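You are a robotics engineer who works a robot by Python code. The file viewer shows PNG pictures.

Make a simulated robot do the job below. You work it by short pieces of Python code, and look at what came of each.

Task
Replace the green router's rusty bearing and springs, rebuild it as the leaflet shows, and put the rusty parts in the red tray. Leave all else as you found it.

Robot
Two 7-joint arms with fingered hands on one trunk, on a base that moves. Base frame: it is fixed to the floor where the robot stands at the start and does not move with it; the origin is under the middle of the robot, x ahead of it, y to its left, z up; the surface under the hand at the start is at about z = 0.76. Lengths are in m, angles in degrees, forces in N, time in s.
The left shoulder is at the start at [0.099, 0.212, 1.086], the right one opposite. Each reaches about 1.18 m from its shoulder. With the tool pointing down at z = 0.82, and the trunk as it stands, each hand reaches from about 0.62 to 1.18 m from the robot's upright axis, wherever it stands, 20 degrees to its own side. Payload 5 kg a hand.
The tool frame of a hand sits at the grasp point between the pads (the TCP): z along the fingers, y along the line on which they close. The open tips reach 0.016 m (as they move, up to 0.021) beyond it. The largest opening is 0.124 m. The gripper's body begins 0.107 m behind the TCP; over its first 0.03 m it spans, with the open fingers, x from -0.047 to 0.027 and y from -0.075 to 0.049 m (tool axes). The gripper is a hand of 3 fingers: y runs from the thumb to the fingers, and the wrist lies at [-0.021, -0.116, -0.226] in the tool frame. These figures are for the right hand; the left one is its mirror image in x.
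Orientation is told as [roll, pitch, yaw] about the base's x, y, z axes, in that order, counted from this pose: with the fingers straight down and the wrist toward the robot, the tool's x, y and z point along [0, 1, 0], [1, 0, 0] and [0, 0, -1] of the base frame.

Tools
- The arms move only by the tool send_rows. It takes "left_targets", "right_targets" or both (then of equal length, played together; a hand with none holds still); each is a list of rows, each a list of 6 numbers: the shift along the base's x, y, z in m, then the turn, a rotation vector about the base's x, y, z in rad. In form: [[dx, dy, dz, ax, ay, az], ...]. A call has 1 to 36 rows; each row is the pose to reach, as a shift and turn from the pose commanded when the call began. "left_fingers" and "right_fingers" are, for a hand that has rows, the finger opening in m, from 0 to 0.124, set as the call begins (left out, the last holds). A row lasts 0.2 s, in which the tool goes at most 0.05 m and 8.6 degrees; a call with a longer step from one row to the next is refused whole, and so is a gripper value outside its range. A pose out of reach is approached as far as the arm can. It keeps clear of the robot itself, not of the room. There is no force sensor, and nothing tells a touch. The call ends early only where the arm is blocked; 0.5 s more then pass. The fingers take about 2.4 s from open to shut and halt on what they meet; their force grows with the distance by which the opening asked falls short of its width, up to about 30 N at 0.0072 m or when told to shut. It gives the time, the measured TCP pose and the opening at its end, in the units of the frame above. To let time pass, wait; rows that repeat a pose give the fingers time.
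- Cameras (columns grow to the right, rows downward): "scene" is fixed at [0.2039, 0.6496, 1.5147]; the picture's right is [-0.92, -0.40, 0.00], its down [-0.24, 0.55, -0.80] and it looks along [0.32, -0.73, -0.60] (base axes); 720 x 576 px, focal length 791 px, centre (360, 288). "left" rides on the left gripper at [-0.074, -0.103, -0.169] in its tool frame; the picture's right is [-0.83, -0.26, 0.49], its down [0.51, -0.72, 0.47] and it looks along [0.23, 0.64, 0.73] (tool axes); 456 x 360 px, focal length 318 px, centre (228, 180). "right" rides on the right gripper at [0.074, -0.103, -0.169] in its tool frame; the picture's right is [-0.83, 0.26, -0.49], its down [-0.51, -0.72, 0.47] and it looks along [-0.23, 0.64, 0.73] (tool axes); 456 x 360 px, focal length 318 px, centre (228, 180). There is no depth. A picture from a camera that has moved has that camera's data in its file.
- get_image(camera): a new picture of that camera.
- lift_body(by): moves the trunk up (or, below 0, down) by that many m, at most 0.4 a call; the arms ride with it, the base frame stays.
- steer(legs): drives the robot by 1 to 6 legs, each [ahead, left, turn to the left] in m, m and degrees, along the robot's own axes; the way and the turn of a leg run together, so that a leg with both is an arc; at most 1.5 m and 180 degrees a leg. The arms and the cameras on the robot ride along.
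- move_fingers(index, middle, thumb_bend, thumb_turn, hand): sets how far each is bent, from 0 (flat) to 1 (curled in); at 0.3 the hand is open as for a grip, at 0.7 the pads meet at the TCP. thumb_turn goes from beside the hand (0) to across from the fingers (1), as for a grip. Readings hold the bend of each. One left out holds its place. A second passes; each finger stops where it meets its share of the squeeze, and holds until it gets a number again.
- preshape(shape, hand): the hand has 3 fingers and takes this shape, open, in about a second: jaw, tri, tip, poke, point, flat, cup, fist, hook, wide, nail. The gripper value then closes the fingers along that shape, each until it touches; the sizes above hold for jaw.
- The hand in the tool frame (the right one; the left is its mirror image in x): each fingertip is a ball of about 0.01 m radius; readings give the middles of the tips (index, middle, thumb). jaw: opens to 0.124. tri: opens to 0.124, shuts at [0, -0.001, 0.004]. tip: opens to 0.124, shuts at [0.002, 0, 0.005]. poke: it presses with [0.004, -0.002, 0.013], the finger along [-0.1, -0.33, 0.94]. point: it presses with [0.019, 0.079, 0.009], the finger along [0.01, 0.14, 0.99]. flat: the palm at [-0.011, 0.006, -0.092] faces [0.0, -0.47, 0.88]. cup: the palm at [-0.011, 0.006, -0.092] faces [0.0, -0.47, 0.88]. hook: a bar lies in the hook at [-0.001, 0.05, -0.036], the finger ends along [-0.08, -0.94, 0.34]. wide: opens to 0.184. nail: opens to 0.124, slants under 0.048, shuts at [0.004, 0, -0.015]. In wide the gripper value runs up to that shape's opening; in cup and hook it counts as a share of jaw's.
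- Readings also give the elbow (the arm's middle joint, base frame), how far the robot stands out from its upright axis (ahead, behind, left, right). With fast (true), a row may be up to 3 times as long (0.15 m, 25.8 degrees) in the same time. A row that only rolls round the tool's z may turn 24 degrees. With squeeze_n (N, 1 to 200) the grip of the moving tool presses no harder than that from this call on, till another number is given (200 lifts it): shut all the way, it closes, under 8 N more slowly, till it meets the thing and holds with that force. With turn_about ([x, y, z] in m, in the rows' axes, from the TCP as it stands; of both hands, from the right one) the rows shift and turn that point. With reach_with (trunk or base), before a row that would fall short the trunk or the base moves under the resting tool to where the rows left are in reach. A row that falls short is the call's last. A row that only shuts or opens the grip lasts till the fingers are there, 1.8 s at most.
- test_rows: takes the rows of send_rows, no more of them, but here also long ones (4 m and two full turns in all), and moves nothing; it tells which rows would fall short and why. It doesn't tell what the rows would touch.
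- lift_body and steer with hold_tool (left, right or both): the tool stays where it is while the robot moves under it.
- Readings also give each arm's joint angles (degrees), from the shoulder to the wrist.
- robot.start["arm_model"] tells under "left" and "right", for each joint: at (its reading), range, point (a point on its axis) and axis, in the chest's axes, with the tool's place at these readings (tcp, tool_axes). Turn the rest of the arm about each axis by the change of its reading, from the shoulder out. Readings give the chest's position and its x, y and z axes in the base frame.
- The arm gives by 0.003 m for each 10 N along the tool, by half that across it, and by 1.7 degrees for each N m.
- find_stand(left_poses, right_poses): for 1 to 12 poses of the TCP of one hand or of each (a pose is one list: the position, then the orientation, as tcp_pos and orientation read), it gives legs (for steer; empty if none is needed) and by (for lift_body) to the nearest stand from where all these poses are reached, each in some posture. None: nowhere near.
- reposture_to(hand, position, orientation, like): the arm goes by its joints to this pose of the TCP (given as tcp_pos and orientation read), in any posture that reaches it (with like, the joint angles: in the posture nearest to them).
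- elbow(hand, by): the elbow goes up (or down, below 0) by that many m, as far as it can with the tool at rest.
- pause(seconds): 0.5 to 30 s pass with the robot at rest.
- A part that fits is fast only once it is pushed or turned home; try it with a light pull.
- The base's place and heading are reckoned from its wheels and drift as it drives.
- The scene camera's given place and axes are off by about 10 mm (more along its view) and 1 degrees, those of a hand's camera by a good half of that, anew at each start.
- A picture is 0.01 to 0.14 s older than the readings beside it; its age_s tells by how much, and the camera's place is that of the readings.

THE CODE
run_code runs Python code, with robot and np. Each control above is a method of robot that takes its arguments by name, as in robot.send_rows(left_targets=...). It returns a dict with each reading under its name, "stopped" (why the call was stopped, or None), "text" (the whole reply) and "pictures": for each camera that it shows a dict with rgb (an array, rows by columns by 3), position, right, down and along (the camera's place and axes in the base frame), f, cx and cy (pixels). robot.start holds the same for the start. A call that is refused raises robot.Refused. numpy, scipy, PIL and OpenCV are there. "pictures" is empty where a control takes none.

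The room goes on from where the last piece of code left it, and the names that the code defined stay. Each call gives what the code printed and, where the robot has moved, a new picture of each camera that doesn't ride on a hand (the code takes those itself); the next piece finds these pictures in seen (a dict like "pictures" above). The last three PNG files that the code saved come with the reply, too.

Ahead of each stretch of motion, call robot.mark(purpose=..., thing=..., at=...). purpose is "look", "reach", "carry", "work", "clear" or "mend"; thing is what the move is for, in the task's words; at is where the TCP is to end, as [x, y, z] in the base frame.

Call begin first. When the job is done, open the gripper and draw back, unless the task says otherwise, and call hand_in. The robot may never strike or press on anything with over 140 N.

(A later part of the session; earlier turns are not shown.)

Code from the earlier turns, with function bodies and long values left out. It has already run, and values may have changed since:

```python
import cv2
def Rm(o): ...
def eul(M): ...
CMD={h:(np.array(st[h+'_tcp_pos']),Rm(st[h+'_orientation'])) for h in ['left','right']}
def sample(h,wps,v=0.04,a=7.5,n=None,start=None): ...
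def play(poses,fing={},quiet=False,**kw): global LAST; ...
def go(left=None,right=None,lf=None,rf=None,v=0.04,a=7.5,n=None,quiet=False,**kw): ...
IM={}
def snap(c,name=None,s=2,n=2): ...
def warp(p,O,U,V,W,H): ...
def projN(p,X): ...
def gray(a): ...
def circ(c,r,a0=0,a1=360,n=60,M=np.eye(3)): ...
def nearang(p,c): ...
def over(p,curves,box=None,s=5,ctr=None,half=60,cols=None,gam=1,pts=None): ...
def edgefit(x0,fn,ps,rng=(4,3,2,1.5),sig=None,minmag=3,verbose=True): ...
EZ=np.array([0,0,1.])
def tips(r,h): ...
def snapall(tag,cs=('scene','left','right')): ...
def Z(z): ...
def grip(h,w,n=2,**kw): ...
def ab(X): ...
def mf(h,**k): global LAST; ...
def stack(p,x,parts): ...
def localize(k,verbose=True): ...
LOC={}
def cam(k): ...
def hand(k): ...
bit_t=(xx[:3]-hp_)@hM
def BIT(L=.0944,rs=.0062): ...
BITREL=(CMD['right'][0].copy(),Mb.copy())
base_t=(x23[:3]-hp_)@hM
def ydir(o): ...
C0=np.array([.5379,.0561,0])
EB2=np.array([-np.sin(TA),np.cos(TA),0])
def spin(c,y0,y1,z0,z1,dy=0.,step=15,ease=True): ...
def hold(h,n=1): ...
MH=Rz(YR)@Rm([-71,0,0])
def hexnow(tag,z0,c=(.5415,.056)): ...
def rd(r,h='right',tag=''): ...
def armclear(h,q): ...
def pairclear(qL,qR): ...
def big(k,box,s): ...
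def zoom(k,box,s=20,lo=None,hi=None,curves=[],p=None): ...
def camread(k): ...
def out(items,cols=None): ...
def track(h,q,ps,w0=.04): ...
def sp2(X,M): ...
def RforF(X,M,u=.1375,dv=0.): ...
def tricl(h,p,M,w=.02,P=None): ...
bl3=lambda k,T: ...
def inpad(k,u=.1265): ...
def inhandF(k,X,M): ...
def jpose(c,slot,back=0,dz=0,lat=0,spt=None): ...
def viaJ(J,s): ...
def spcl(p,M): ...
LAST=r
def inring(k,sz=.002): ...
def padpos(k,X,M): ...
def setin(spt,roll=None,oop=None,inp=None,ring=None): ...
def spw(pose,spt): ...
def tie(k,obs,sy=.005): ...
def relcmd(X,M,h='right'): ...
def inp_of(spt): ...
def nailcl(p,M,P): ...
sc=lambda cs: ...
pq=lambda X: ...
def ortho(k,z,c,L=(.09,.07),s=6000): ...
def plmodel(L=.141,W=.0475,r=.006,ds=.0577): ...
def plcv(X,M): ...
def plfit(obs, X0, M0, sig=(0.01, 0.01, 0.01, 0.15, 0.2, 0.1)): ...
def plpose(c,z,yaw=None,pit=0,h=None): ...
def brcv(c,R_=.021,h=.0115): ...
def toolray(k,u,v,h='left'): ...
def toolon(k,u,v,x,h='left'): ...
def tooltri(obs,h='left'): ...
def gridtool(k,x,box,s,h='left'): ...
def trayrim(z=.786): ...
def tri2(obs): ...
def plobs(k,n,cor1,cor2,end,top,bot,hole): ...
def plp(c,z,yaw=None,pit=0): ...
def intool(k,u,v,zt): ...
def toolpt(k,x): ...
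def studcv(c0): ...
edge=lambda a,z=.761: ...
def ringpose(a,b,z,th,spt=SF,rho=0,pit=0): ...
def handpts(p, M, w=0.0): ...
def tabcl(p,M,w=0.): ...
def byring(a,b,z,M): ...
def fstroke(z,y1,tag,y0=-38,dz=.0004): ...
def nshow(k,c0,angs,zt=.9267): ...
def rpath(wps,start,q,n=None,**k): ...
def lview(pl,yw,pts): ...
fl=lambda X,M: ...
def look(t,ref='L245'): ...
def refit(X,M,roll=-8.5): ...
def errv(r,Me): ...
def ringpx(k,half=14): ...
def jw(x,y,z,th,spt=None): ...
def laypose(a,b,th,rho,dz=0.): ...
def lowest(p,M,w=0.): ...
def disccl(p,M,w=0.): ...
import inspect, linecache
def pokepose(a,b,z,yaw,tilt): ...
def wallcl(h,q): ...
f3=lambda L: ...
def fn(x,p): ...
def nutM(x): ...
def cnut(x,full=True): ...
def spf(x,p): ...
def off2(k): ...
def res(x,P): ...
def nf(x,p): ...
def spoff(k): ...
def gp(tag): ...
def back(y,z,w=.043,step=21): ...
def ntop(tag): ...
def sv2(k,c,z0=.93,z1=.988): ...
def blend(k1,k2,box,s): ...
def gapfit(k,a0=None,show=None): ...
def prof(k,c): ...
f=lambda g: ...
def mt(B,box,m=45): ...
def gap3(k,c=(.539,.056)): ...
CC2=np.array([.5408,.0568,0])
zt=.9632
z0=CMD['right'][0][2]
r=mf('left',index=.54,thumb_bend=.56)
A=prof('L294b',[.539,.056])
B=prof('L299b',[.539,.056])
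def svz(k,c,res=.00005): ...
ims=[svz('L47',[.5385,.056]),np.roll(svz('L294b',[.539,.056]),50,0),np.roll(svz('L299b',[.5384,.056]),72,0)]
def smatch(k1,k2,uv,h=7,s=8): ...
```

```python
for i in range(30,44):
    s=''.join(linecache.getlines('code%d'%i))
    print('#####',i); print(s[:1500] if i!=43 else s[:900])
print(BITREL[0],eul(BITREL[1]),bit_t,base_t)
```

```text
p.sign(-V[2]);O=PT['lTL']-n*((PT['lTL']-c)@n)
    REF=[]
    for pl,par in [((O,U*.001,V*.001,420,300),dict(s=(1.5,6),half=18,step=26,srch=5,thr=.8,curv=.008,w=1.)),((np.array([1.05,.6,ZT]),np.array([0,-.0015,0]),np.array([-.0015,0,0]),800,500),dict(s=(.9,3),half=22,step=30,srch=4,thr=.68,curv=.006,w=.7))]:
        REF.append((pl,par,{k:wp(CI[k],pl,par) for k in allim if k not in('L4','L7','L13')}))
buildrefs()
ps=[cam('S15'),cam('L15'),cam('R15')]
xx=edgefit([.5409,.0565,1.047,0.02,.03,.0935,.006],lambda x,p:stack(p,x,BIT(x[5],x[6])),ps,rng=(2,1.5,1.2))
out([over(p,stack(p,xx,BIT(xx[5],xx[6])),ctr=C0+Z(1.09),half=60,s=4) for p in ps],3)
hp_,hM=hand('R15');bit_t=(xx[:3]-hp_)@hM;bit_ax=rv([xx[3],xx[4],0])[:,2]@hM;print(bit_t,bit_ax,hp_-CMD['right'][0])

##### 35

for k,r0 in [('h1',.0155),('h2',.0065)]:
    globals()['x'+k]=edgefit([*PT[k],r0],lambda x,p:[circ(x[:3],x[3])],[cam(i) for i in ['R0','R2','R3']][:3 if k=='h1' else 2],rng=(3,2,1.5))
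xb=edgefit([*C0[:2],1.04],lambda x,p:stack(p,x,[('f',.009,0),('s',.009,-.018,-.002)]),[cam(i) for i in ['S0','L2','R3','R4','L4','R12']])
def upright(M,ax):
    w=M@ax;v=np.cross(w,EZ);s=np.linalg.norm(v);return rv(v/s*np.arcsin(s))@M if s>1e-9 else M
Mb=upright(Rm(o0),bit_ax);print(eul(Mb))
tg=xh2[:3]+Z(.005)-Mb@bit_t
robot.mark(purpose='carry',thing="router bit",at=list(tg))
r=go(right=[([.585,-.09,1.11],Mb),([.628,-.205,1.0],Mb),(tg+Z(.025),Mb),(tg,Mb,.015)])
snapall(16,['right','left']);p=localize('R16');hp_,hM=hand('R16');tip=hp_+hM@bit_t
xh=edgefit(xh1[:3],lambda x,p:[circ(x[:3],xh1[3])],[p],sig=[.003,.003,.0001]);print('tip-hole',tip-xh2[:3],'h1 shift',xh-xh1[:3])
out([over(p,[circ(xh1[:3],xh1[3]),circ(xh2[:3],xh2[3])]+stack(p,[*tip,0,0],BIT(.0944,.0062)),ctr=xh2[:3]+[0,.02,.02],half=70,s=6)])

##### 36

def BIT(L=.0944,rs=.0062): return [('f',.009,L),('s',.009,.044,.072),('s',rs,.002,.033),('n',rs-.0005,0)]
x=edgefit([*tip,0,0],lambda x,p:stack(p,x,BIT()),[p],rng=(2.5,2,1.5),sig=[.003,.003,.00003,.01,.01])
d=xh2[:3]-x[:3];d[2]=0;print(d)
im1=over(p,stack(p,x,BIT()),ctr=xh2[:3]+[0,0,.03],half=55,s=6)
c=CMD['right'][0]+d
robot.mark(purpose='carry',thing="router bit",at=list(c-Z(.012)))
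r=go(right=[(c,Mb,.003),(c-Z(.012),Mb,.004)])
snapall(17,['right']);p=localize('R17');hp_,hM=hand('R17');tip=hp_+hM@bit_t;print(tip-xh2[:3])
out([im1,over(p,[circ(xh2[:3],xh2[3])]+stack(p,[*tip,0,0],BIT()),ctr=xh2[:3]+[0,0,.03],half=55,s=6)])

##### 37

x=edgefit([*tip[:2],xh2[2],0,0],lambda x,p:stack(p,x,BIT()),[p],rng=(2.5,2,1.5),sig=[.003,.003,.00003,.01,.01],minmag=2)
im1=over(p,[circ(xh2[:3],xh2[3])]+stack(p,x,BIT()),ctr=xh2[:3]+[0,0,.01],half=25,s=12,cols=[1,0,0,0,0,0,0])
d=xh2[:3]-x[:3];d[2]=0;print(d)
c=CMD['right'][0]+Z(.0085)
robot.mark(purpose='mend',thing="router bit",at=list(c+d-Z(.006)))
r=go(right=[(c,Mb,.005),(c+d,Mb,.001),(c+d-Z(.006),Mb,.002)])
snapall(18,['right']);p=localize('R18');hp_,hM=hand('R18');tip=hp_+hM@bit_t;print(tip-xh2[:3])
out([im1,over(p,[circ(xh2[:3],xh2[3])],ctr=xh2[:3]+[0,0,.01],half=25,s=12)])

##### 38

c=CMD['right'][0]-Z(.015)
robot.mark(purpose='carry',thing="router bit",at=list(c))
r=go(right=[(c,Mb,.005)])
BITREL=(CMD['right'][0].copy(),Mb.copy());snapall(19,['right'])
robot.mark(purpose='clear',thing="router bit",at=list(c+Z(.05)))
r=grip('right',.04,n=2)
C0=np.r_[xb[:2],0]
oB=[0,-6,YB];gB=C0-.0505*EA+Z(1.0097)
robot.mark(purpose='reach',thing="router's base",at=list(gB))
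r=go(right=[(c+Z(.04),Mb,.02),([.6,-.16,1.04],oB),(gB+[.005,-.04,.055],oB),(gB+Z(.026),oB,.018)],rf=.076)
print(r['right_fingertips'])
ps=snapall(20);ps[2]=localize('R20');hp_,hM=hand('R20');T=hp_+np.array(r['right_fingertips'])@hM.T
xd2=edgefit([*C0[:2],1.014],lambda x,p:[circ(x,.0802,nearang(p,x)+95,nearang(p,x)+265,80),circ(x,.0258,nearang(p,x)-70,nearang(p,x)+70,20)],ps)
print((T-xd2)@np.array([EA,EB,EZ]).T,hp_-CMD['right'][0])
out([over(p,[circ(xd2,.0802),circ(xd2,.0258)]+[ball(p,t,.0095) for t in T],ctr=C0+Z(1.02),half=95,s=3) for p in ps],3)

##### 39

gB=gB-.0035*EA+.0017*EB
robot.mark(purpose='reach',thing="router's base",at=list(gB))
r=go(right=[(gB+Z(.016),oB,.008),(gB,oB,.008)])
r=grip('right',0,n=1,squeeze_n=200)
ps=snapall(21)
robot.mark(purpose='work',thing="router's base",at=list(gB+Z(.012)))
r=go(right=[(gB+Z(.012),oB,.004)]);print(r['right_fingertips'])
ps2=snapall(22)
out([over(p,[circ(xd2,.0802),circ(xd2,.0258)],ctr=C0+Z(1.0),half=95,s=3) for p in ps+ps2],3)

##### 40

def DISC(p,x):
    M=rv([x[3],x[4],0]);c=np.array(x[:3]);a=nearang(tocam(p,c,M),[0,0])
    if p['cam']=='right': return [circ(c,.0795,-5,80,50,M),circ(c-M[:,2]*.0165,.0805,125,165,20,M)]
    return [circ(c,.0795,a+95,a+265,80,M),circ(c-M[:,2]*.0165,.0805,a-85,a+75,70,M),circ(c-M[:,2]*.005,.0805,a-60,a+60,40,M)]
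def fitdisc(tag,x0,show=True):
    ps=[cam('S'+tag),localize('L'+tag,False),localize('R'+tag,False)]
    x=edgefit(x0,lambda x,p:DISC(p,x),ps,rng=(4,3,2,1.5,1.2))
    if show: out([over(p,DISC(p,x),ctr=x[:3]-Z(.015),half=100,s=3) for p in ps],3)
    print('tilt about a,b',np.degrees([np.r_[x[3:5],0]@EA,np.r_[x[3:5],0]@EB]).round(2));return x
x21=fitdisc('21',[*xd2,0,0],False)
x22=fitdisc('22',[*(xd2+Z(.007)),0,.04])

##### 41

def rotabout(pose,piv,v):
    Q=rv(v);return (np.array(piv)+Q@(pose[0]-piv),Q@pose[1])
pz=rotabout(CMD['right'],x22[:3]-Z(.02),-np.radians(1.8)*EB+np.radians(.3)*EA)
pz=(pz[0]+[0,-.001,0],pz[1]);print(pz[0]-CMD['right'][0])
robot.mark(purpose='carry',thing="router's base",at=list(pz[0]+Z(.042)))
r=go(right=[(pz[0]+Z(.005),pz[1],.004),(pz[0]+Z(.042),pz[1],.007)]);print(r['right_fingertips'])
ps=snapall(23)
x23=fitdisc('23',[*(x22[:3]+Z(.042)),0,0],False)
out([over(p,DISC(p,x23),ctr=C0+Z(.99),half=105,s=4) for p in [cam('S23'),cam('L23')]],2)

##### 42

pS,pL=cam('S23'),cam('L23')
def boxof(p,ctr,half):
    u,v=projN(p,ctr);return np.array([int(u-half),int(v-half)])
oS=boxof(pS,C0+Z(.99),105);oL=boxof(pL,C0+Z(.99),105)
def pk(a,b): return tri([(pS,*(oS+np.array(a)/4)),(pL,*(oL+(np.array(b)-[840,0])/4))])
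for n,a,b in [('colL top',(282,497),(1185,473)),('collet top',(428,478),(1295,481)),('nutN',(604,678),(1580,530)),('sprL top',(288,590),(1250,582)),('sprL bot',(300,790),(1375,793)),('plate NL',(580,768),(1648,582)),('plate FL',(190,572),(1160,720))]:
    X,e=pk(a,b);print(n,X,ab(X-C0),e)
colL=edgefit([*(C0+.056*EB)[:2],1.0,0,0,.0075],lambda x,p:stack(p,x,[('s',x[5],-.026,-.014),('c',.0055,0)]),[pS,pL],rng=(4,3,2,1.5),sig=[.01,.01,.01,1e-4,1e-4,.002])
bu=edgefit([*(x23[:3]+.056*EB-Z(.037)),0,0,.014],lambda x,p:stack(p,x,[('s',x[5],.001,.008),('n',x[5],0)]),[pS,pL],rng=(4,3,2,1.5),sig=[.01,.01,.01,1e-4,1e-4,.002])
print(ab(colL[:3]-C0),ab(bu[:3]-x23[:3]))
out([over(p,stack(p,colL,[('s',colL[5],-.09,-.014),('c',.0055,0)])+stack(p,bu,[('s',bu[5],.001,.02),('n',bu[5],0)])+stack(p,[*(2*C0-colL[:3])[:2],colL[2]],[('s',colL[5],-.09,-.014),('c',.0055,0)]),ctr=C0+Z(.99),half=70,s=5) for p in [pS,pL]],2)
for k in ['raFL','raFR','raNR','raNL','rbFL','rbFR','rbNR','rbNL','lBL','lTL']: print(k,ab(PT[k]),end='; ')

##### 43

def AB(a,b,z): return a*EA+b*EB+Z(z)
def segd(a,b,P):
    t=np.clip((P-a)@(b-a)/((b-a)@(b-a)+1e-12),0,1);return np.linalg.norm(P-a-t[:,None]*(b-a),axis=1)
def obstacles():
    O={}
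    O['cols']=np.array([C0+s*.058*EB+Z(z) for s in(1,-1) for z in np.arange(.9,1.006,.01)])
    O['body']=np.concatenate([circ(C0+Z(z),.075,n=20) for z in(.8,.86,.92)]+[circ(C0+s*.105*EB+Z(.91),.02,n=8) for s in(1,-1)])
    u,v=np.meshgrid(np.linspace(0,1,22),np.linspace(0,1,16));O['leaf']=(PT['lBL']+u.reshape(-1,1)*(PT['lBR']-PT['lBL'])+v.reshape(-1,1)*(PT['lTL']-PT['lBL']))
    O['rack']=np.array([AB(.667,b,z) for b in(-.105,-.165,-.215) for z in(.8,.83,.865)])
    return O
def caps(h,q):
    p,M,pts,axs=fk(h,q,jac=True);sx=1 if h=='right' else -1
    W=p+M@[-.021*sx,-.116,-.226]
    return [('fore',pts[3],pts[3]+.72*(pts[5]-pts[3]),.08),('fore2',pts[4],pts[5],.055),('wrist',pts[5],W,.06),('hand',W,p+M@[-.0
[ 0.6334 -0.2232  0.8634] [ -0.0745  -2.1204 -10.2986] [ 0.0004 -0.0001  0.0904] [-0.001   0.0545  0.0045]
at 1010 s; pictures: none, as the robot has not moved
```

```python
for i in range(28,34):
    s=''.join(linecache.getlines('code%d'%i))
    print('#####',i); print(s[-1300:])
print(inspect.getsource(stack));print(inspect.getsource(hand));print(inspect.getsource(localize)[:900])
for k in('R12','R13','R14','R15','R19'):
    l=IM[k]['last'];print(k,l['right_gripper_width'],l['right_fingertips'],l['right_tcp_pos'],IM[k]['cmd'][0])
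out([big('S12',(270,220,350,350),5),big('S14',(270,220,350,350),5),big('R13',(150,160,330,340),4),big('R19',(150,160,330,340),4)],4)
```

```text
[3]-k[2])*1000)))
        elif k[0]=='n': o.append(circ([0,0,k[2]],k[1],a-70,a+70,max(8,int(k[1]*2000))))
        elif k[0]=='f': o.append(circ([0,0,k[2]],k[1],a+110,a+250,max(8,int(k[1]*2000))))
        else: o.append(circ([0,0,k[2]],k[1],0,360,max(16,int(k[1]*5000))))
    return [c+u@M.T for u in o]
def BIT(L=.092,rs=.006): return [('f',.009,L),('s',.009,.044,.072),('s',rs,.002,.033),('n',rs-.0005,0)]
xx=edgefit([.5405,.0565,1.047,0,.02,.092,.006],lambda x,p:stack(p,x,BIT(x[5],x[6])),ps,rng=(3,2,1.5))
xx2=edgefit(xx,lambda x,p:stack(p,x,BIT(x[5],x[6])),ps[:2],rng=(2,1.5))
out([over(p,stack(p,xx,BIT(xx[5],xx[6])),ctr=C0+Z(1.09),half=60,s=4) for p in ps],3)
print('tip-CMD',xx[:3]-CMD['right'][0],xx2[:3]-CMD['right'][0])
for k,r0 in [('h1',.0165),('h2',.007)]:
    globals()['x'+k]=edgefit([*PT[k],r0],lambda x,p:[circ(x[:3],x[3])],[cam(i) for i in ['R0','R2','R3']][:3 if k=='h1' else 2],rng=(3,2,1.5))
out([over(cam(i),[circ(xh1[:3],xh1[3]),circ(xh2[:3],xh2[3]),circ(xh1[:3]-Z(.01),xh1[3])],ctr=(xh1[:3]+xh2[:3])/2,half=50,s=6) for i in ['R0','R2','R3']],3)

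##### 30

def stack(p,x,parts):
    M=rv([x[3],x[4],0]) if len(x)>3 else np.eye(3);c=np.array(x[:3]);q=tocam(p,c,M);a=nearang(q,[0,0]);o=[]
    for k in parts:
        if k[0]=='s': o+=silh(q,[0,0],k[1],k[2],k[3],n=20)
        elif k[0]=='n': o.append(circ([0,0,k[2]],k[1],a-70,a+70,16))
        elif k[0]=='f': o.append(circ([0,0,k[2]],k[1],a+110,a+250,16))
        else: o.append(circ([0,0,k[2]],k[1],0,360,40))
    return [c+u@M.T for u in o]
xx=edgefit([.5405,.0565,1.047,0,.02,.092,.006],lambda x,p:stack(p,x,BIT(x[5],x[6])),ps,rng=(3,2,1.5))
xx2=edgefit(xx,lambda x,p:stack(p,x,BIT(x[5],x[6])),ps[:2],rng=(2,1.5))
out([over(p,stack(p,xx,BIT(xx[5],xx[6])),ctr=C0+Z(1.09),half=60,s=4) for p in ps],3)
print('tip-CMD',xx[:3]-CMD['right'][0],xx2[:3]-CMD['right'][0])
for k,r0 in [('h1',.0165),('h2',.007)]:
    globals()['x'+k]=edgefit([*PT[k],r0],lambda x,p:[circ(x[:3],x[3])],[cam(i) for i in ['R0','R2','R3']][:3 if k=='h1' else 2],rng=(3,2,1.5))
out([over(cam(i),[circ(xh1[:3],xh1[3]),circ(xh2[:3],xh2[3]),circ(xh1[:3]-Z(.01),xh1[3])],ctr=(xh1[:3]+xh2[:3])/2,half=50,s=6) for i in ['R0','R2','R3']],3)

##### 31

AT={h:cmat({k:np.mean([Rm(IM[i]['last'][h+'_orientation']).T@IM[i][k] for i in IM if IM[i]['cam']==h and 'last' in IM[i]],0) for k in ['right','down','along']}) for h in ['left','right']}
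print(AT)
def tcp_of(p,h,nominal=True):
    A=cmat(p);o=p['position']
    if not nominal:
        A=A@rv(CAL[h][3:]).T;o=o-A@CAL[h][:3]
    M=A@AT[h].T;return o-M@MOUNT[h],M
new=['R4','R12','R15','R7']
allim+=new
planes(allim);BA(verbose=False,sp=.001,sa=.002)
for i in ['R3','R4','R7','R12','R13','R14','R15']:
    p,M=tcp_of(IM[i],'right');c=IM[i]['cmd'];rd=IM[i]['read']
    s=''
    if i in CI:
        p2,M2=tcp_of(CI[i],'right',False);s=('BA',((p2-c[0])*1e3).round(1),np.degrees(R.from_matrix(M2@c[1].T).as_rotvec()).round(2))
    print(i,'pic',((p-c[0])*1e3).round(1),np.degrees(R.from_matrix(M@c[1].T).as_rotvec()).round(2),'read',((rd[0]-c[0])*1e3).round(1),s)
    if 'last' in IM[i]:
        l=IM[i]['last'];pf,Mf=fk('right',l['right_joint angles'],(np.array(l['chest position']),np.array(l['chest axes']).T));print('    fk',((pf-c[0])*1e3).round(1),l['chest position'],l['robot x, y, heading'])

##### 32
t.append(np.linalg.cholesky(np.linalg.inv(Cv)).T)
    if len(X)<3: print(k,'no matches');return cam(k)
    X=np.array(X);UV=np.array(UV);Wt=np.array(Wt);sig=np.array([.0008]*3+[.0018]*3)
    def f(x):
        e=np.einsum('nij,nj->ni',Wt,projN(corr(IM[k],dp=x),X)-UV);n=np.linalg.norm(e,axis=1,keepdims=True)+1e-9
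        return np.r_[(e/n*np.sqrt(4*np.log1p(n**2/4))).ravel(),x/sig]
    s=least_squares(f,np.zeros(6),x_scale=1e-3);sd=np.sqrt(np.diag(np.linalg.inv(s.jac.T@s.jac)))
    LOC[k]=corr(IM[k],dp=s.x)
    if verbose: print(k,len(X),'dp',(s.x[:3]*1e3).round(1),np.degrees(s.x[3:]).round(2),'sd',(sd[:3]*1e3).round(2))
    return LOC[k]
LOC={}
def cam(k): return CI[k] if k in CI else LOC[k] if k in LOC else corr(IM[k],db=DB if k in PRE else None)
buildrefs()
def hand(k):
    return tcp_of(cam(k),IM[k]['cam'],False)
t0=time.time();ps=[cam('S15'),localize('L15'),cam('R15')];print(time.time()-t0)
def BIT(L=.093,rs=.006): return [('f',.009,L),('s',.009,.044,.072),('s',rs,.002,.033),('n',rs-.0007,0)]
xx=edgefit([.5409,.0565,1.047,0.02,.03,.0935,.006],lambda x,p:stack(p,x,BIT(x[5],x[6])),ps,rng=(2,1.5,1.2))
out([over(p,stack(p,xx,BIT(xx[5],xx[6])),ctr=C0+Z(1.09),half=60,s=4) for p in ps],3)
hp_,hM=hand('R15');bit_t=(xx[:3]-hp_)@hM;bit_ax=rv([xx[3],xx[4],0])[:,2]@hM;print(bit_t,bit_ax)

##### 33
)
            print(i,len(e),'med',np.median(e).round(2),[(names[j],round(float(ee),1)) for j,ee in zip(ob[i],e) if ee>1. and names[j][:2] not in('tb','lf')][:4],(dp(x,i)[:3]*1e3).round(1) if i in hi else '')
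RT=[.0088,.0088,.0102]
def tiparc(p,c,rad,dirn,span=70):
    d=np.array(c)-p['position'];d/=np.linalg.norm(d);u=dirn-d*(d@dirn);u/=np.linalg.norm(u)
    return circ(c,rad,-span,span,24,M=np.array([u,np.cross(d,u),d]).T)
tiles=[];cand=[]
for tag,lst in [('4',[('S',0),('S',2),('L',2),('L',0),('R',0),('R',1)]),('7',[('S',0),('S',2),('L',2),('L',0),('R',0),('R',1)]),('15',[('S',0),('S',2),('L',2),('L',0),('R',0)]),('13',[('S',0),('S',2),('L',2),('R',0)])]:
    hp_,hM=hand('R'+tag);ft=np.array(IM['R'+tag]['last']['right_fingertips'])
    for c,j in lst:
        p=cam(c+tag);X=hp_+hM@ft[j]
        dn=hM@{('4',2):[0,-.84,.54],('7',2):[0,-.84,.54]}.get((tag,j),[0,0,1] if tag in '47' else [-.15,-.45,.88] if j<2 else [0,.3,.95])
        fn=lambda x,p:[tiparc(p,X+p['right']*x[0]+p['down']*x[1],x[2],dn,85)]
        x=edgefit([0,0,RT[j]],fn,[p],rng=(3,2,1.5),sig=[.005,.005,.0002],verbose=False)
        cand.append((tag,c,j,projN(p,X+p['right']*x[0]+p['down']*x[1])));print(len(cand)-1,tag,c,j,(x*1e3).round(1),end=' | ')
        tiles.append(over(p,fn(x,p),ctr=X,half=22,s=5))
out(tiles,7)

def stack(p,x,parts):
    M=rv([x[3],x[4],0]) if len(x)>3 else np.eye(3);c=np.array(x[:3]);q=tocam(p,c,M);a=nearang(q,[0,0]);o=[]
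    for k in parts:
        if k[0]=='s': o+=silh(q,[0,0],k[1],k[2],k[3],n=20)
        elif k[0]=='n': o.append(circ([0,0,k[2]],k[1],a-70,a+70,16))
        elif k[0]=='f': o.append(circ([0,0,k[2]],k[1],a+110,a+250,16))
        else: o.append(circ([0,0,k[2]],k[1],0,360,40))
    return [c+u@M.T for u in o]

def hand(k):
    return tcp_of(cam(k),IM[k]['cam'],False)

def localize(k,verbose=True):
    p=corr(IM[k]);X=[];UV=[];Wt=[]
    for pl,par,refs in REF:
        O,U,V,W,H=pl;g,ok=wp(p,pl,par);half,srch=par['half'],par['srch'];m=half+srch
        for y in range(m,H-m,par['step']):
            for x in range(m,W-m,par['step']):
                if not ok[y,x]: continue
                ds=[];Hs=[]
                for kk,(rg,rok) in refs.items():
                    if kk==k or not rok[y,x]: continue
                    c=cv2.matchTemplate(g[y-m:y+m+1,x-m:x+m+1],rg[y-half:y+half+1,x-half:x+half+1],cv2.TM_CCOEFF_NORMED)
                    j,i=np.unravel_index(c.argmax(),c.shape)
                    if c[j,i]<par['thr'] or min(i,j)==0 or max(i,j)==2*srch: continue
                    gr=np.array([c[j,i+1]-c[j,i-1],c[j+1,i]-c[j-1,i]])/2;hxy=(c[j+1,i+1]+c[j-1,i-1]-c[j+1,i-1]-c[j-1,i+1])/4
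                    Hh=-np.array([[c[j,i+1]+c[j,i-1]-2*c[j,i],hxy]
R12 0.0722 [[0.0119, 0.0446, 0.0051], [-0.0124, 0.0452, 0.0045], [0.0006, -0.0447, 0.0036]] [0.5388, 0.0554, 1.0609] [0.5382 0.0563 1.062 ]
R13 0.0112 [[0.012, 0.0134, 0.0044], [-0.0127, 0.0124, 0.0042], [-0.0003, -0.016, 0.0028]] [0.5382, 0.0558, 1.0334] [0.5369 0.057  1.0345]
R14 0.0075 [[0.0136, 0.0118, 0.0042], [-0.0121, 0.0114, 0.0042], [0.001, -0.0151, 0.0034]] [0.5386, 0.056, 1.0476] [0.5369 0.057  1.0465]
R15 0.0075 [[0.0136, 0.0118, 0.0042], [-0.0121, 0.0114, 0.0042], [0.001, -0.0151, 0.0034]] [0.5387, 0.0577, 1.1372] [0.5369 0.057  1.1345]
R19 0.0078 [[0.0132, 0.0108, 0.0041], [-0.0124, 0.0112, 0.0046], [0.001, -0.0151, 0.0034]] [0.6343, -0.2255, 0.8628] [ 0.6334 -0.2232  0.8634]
at 1010 s; pictures: v368.png
```

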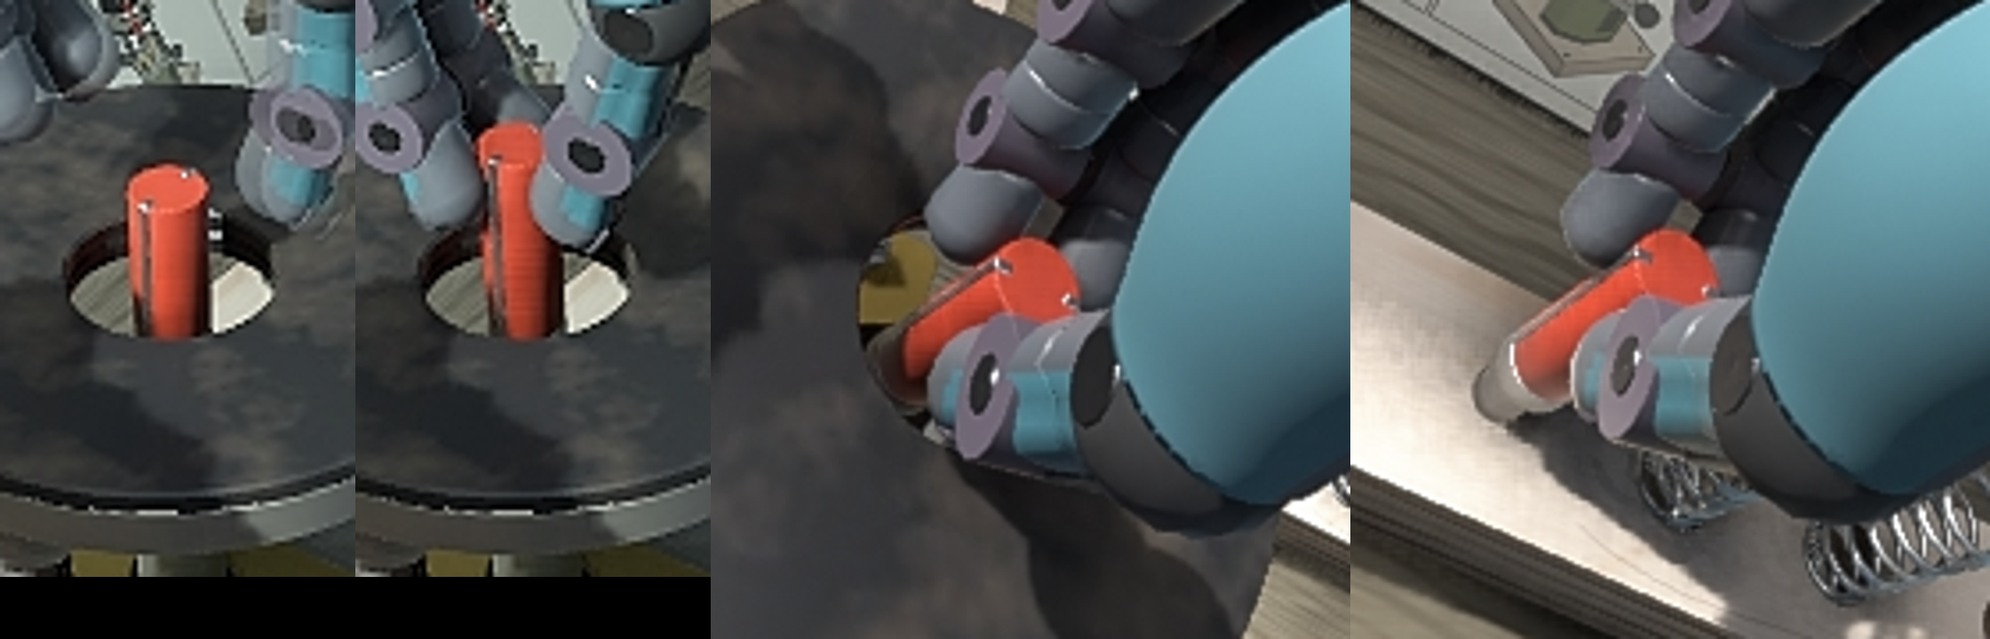

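```python
qR=np.array(LAST['right_joint angles']);qL=np.array(LAST['left_joint angles'])
ER=np.array([0,-.0003,.005]);oB_=[0,0,-10.3];hb=np.array([.6357,-.2228,.893])-ER
WL=(np.array([.59,.25,1.01]),Rm([0,-36,-76]))
pL0=CMD['left'][0];pR0=CMD['right'][0]
l1=sample('left',[(pL0+.04*EB2+Z(.012),MH,.018),(pL0-.125*MH[:,2],MH,.035)])
r1=sample('right',[(pR0+Z(.03),None,.018),(pR0+[.005,-.02,.075],oB_),(np.array([.56,-.05,1.05]),oB_)],n=len(l1))
l2=sample('left',[(np.array([.575,.225,1.0]),Rm([-40,-22,-42])),WL],start=l1[-1],a=8)
r2=sample('right',[([.615,-.17,1.0],oB_),(hb+Z(.035),oB_),(hb,oB_,.02)],start=r1[-1],n=len(l2))
tR=track('right',qR,r1+r2);tL=track('left',qL,l1+l2);print(len(l1),len(l2),f3(pairclear(a[0],b[0]) for a,b in zip(tL,tR)),f3(armclear('right',q) for q,e in tR),f3(armclear('left',q) for q,e in tL),tL[-1])
robot.mark(purpose='clear',thing='spindle and collet nut',at=[float(v) for v in r1[-1][0]])
r=play({'left':l1,'right':r1},quiet=True)
robot.mark(purpose='reach',thing='router bit',at=[float(v) for v in hb-Z(.03)])
r=play({'left':l2,'right':r2},{'left':.03,'right':.04},quiet=True);rd(r);rd(r,'left');print(r['left_fingertips'])
snapall(300);LOC['L300']=camread('L300');LOC['R300']=camread('R300')
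for nm,uv in(('cL top',(272,321)),('knobR',(370,304)),('knobR low',(370,323)),('plate corner',(351,385)),('frame corner',(351,400)),('nut',(309,316))):
    print(nm,[smatch('S47',k,uv) for k in('S299','S300')])
bt=np.array([.6357,-.2228,.865]);cv=[circ(bt,.009),circ(xh2[:3],xh2[3])]
out([over(cam('R300'),cv,ctr=bt-Z(.025),half=70,s=5,gam=.8),over(cam('S300'),cv,ctr=bt-Z(.01),half=35,s=10,gam=.8),over(cam('L300'),[],box=(0,0,456,360),s=2)],2)
```

```text
6 12 [0.073, 0.093, 0.137, 0.185, 0.24, 0.266, 0.279, 0.284, 0.291, 0.3, 0.311, 0.32, 0.328, 0.339, 0.352, 0.354, 0.357, 0.358] [0.047, 0.062, 0.091, 0.101, 0.113, 0.121, 0.125, 0.133, 0.146, 0.162, 0.161, 0.154, 0.144, 0.129, 0.108, 0.095, 0.081, 0.075] [-0.005, -0.001, 0.007, 0.033, 0.062, 0.076, 0.084, 0.097, 0.11, 0.116, 0.111, 0.11, 0.105, 0.098, 0.092, 0.086, 0.08, 0.077] (array([ 64.2876,  46.8404, -10.5973,  99.2916, 113.5326, -74.4899, -50.4373]), np.float64(0.0))
 t 1014.4 w 0.0383 [0.6376, -0.2234, 0.8908] [0.0, 0.2, -10.1] err [ 1.9 -0.9  2.8] [0.0125, 0.0297, 0.0045] [-0.0003, -0.0313, 0.0046] None 
 t 1014.4 w 0.027 [0.5889, 0.2483, 1.0155] [-0.1, -36.1, -75.8] err [-1.1 -1.7  5.5] [-0.0022, 0.0253, 0.0063] [0.0, -0.0246, 0.0037] None 
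[[-0.0022, 0.0253, 0.0063], [0.0135, -0.004, -0.0572], [0.0, -0.0246, 0.0037]]
cL top [(np.float64(0.0), np.float64(-1.88), 0.76), (np.float64(0.0), np.float64(-1.88), 0.68)]
knobR [(np.float64(0.75), np.float64(-0.62), 0.94), (np.float64(0.75), np.float64(-0.5), 0.94)]
knobR low [(np.float64(0.5), np.float64(-1.0), 0.98), (np.float64(0.5), np.float64(-1.0), 0.98)]
plate corner [(np.float64(-0.12), np.float64(-1.0), 0.94), (np.float64(-0.12), np.float64(-1.12), 0.91)]
frame corner [(np.float64(-1.25), np.float64(-1.12), 0.95), (np.float64(-1.25), np.float64(-1.12), 0.92)]
nut [(np.float64(0.5), np.float64(-2.0), 0.77), (np.float64(0.5), np.float64(-2.0), 0.78)]
at 1014 s; pictures: scene, v369.png
```

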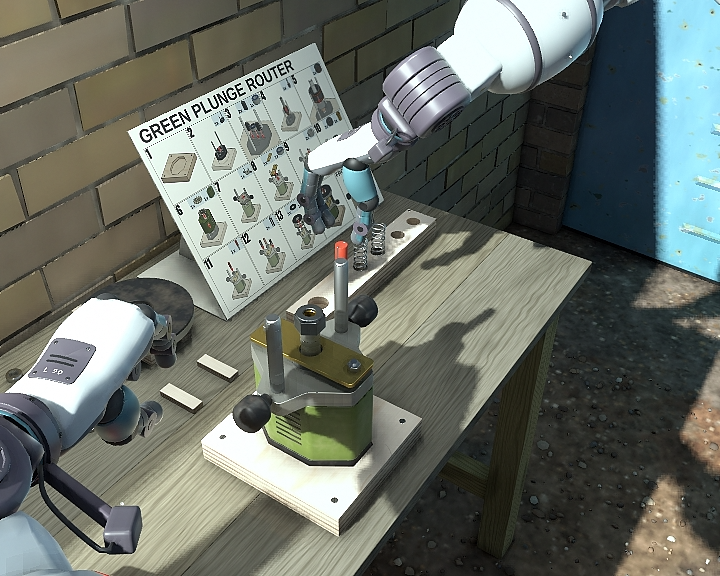

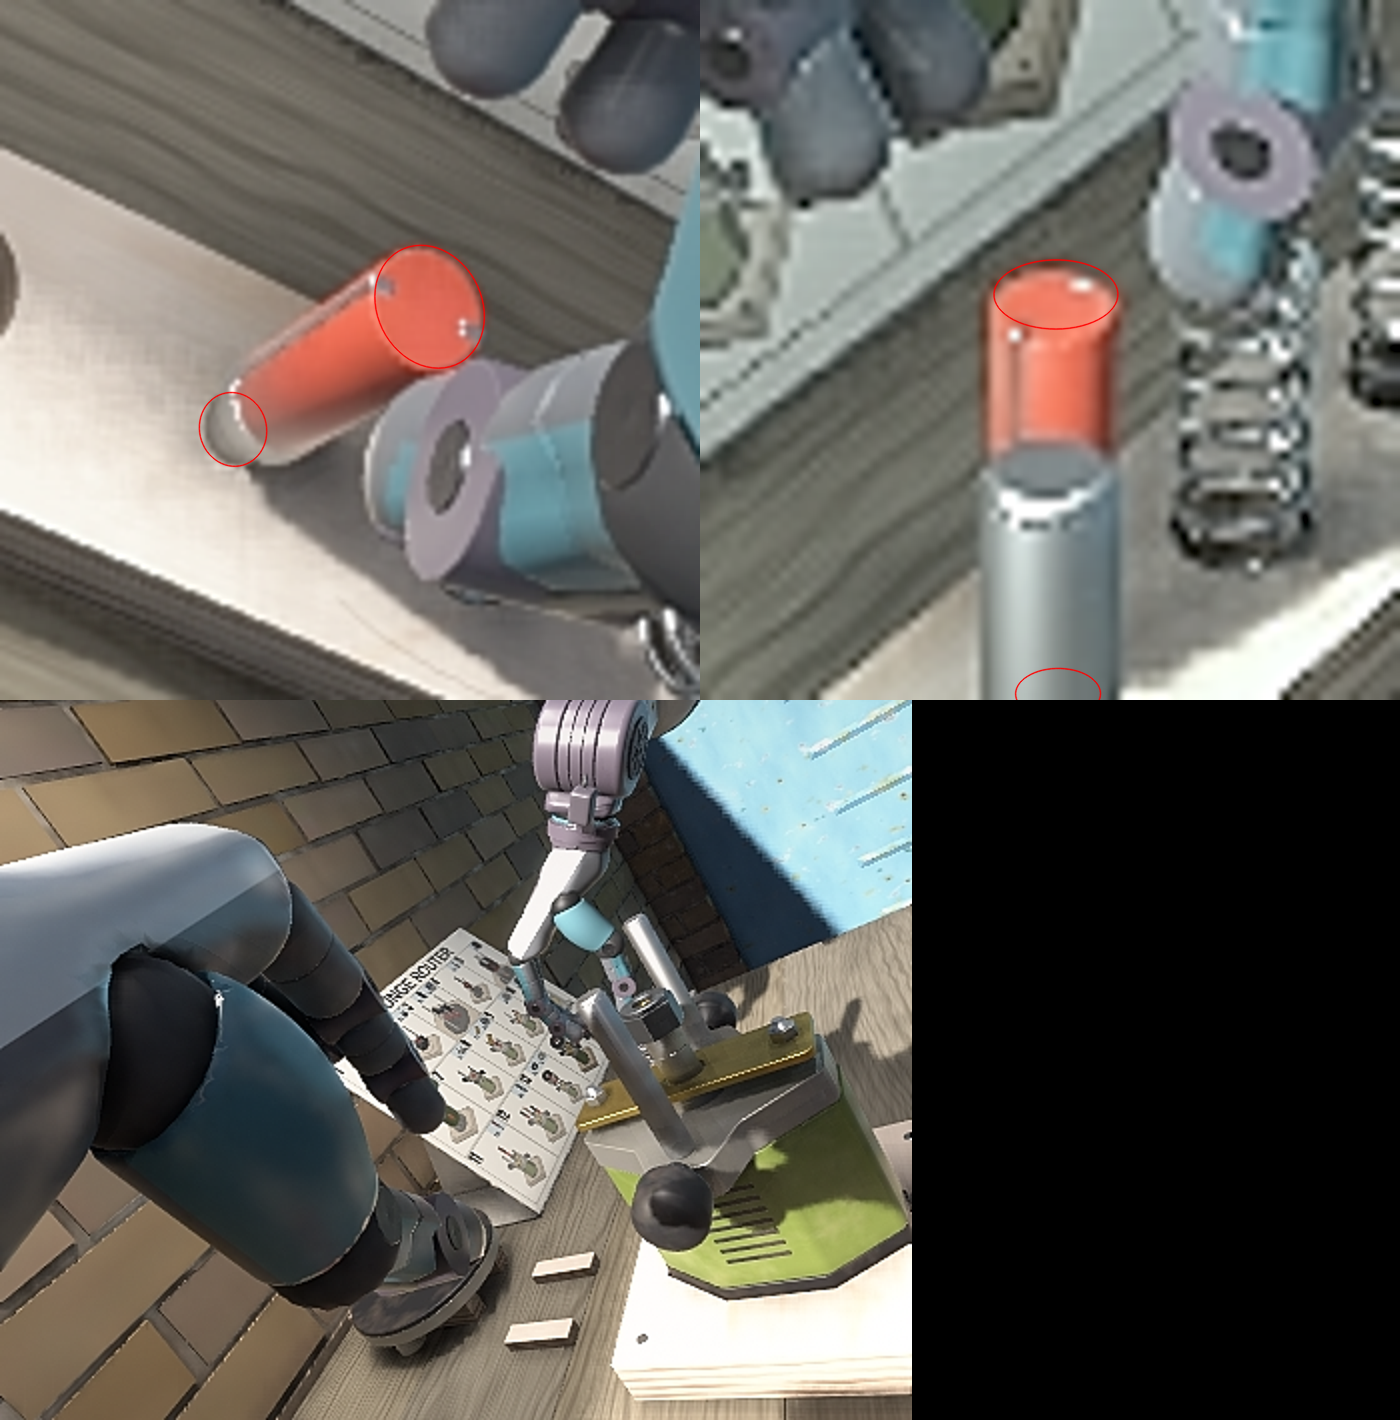

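```python
p0,M0=CMD['right'];rdp=np.array(LAST['right_tcp_pos']);gb=p0+(np.array([.6346,-.2226,.8555])-rdp)-Z(.001)
robot.mark(purpose='reach',thing='router bit',at=[float(v) for v in gb])
r=go(right=[(gb+Z(.02),M0,.012),(gb,M0,.009)],quiet=True);rd(r)
r=grip('right',0,n=4,squeeze_n=20)
snapall(301,['right','scene'])
if .004<r['right_gripper_width']<.016:
    robot.mark(purpose='carry',thing='router bit',at=[.539,.056,1.07])
    r=go(right=[(gb+Z(.008),M0,.005),(gb+Z(.03),M0,.012),(gb+Z(.06),M0,.02)],quiet=True);rd(r);print(r['right_fingertips'])
snapall(302);LOC['R302']=camread('R302');LOC['L302']=camread('L302')
hp=np.array(r['right_tcp_pos']);tip=hp+[.0012,0,-.085]
xb2=edgefit([*tip,0,0],lambda x,p:stack(p,x,BIT()),[cam('S302'),cam('R302')],rng=(3,2,1.5,1.2),sig=[.004,.004,.004,.05,.05]);print(xb2[:3]-hp,np.degrees(xb2[3:]))
out([big('R301',(150,160,330,340),4),over(cam('R302'),stack(cam('R302'),xb2,BIT()),box=(150,160,330,340),s=4),over(cam('S302'),stack(cam('S302'),xb2,BIT()),ctr=hp-Z(.04),half=45,s=8)],3)
```

```text
t 1015.8 w 0.0383 [0.6322, -0.2217, 0.8561] [0.0, 0.2, -10.1] err [-0.5  0.   4.4] [0.0125, 0.0297, 0.0045] [-0.0003, -0.0313, 0.0046] None 
right t 1018.3 w 0.0083 tips [[0.0131, 0.012, 0.0051], [-0.0117, 0.0127, 0.0046], [0.0004, -0.0151, 0.003]] err [-0.5 -0.1  4. ] [-0.1, 0.1, -10.1] None
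 t 1020.6 w 0.0077 [0.6325, -0.2218, 0.9149] [0.0, 0.2, -10.1] err [-0.2 -0.1  3.2] [0.0131, 0.012, 0.0051] [0.0015, -0.0141, 0.0026] None 
[[0.0131, 0.012, 0.0051], [-0.0135, 0.0127, 0.0049], [0.0015, -0.0141, 0.0026]]
fit [ 0.6333 -0.2217  0.8322 -0.0147  0.0041] [(80, np.float64(0.43)), (94, np.float64(0.25))]
[ 0.0008  0.0001 -0.0827] [-0.8435  0.2371]
at 1021 s; pictures: scene, v370.png
```

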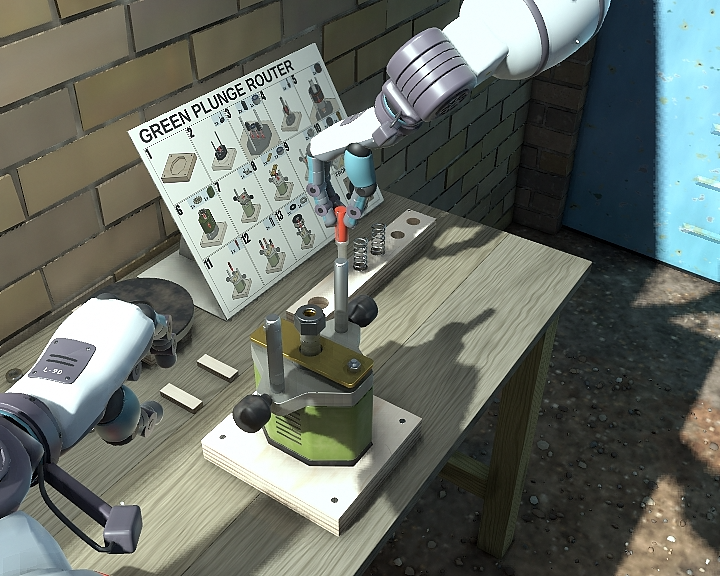

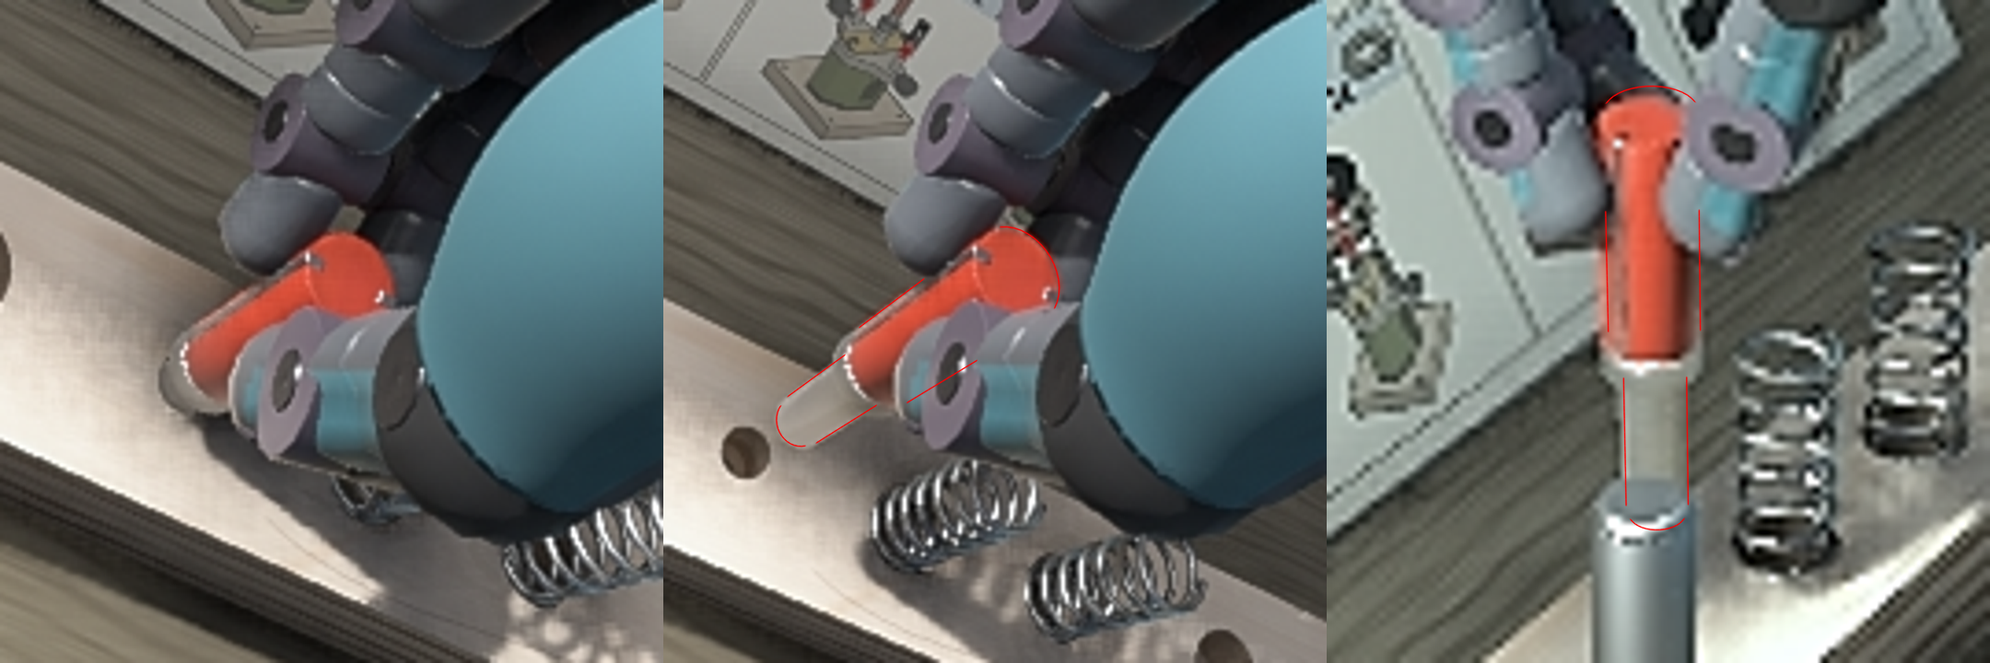

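```python
ER=np.array([0,-.0003,.004]);oI=[0,0,42];hv=np.array([.5385,.0545,1.064])-.001*ydir(oI)-ER
wps=[([.625,-.19,1.01],[0,0,0]),([.60,-.09,1.10],[0,0,18]),([.56,.02,1.11],[0,0,35]),(hv+Z(.025),oI,.025),(hv,oI,.012)]
r=go(right=wps,quiet=True);rd(r);print(r['right_joint angles'],r['right_fingertips'])
snapall(303);LOC['R303']=camread('R303');LOC['L303']=camread('L303');ps=[cam(c+'303') for c in'SLR']
def fnut(x,p):
    a=nearang(p,x);return [circ(x[:3],.0137,a+60,a+130,12),circ(x[:3],.0137,a-130,a-60,12),circ(x[:3],.0068,a-75,a+75,16)]
hp=np.array(r['right_tcp_pos'])
for p,k in zip(ps,'SLR'): print(k,projN(p,[.5385,.0545,.971]),projN(p,hp-Z(.085)))
out([zoom('S303',(290,285,330,335),14),zoom('L303',(300,120,350,175),13),zoom('R303',(155,245,215,305),11)],3)
```

```text
t 1023.7 w 0.0076 [0.5376, 0.0535, 1.0639] [-0.1, 0.1, 41.9] err [-0.2 -0.6  3.9] [0.0115, 0.0118, 0.0044] [0.0002, -0.0143, 0.0031] None 
[147.4, 35.1, -105.6, 116.7, -97.1, 52.3, -133.9] [[0.0115, 0.0118, 0.0044], [-0.0135, 0.0127, 0.0049], [0.0002, -0.0143, 0.0031]]
S [309.8694 312.9201] [310.8425 306.8723]
L [321.9081 150.8639] [319.3453 144.4777]
R [182.4312 276.8434] [185.7414 275.9866]
at 1024 s; pictures: scene, v371.png
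```

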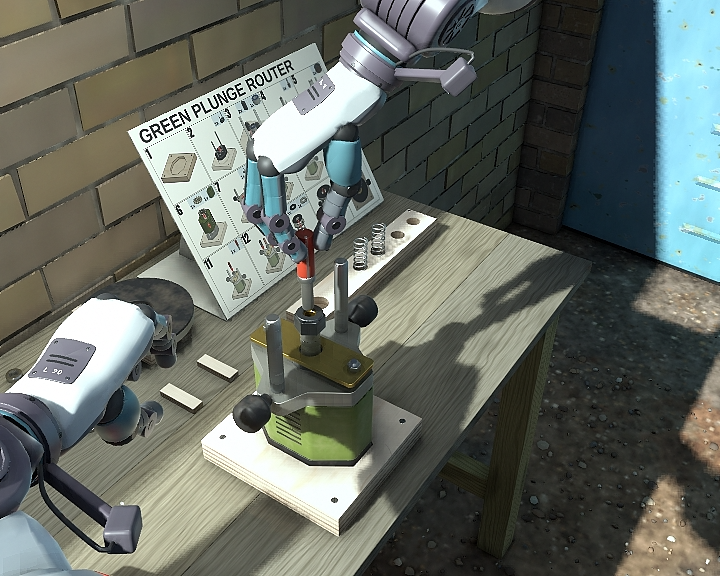

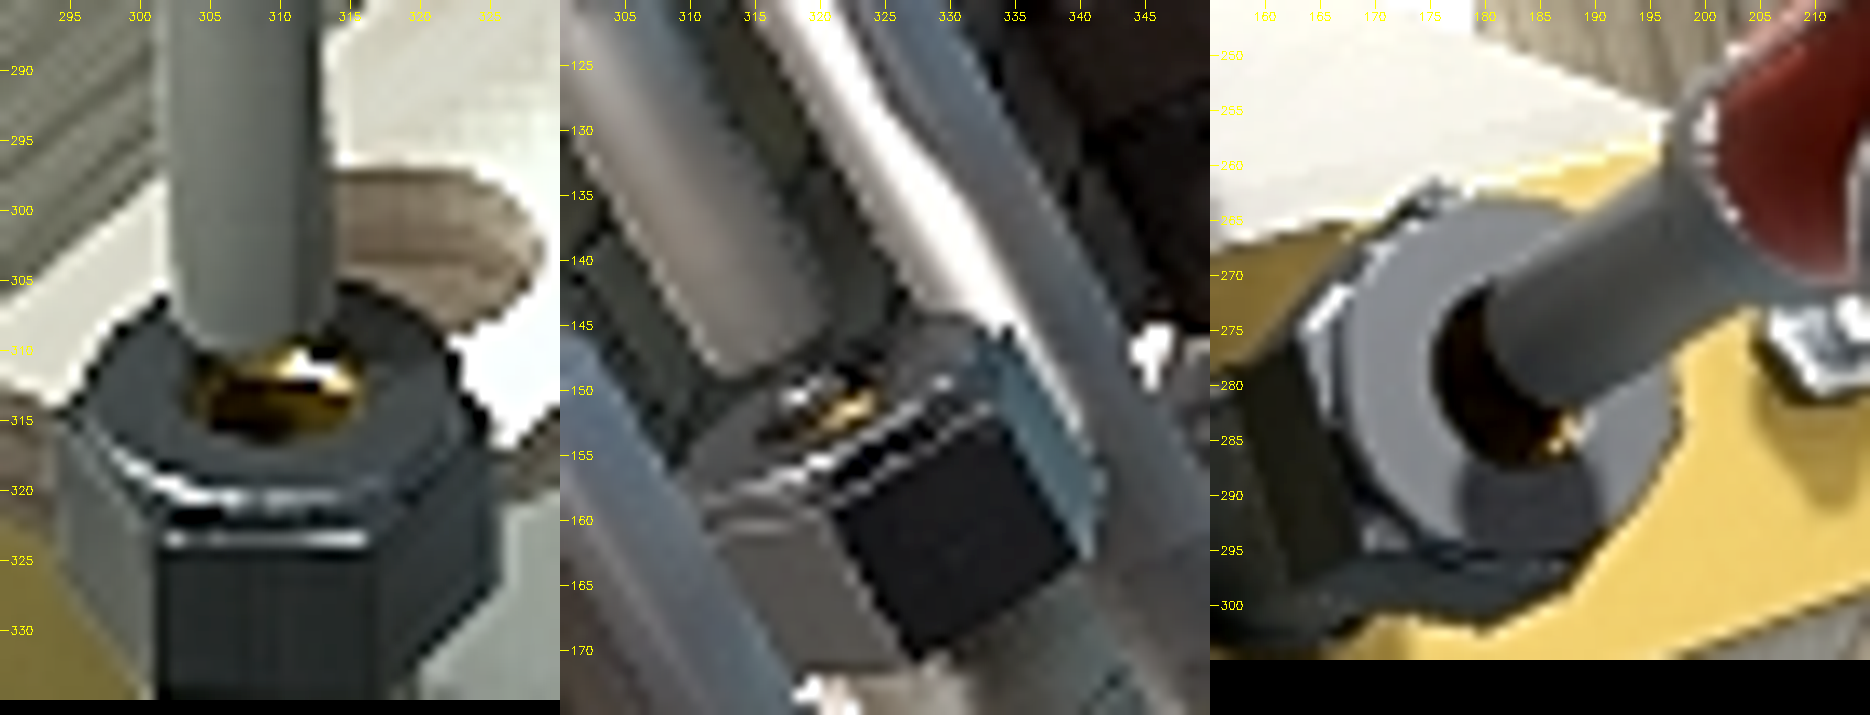

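```python
HO={'S':(309.7,312.3),'L':(320.7,151.3),'R':(182.5,279.3)};NT=np.array([.5385,.0545,.971])
def shifted(k,uv,X):
    p=dict(cam(k));d=np.array(uv)-projN(p,X);p['cx']+=d[0];p['cy']+=d[1];return p
ps=[shifted(c+'303',HO[c],NT) for c in'SLR']
def BIT2(p): return [('s',.009,.044,.062),('s',.0062,.002,.033),('n',.0058,0)] if p['cam']!='right' else [('s',.0062,.002,.025),('n',.0058,0)]
xb3=edgefit([.5397,.0555,.978,0,0],lambda x,p:stack(p,x,BIT2(p)),ps,rng=(2.5,2,1.5,1.2),sig=[.004,.004,.004,.05,.05],minmag=2);print(xb3[:3]-NT,np.degrees(xb3[3:]))
out([over(p,stack(p,xb3,BIT2(p))+[circ(NT,.0068),circ(NT,.0137)],ctr=NT+Z(.03),half=45,s=7,gam=.8) for p in ps],3)
```

```text
fit [ 0.5394  0.0556  0.9791 -0.0185  0.0097] [(87, np.float64(0.29)), (80, np.float64(0.22)), (48, np.float64(0.24))]
[0.0009 0.0011 0.0081] [-1.0613  0.5585]
at 1024 s; pictures: v372.png
```

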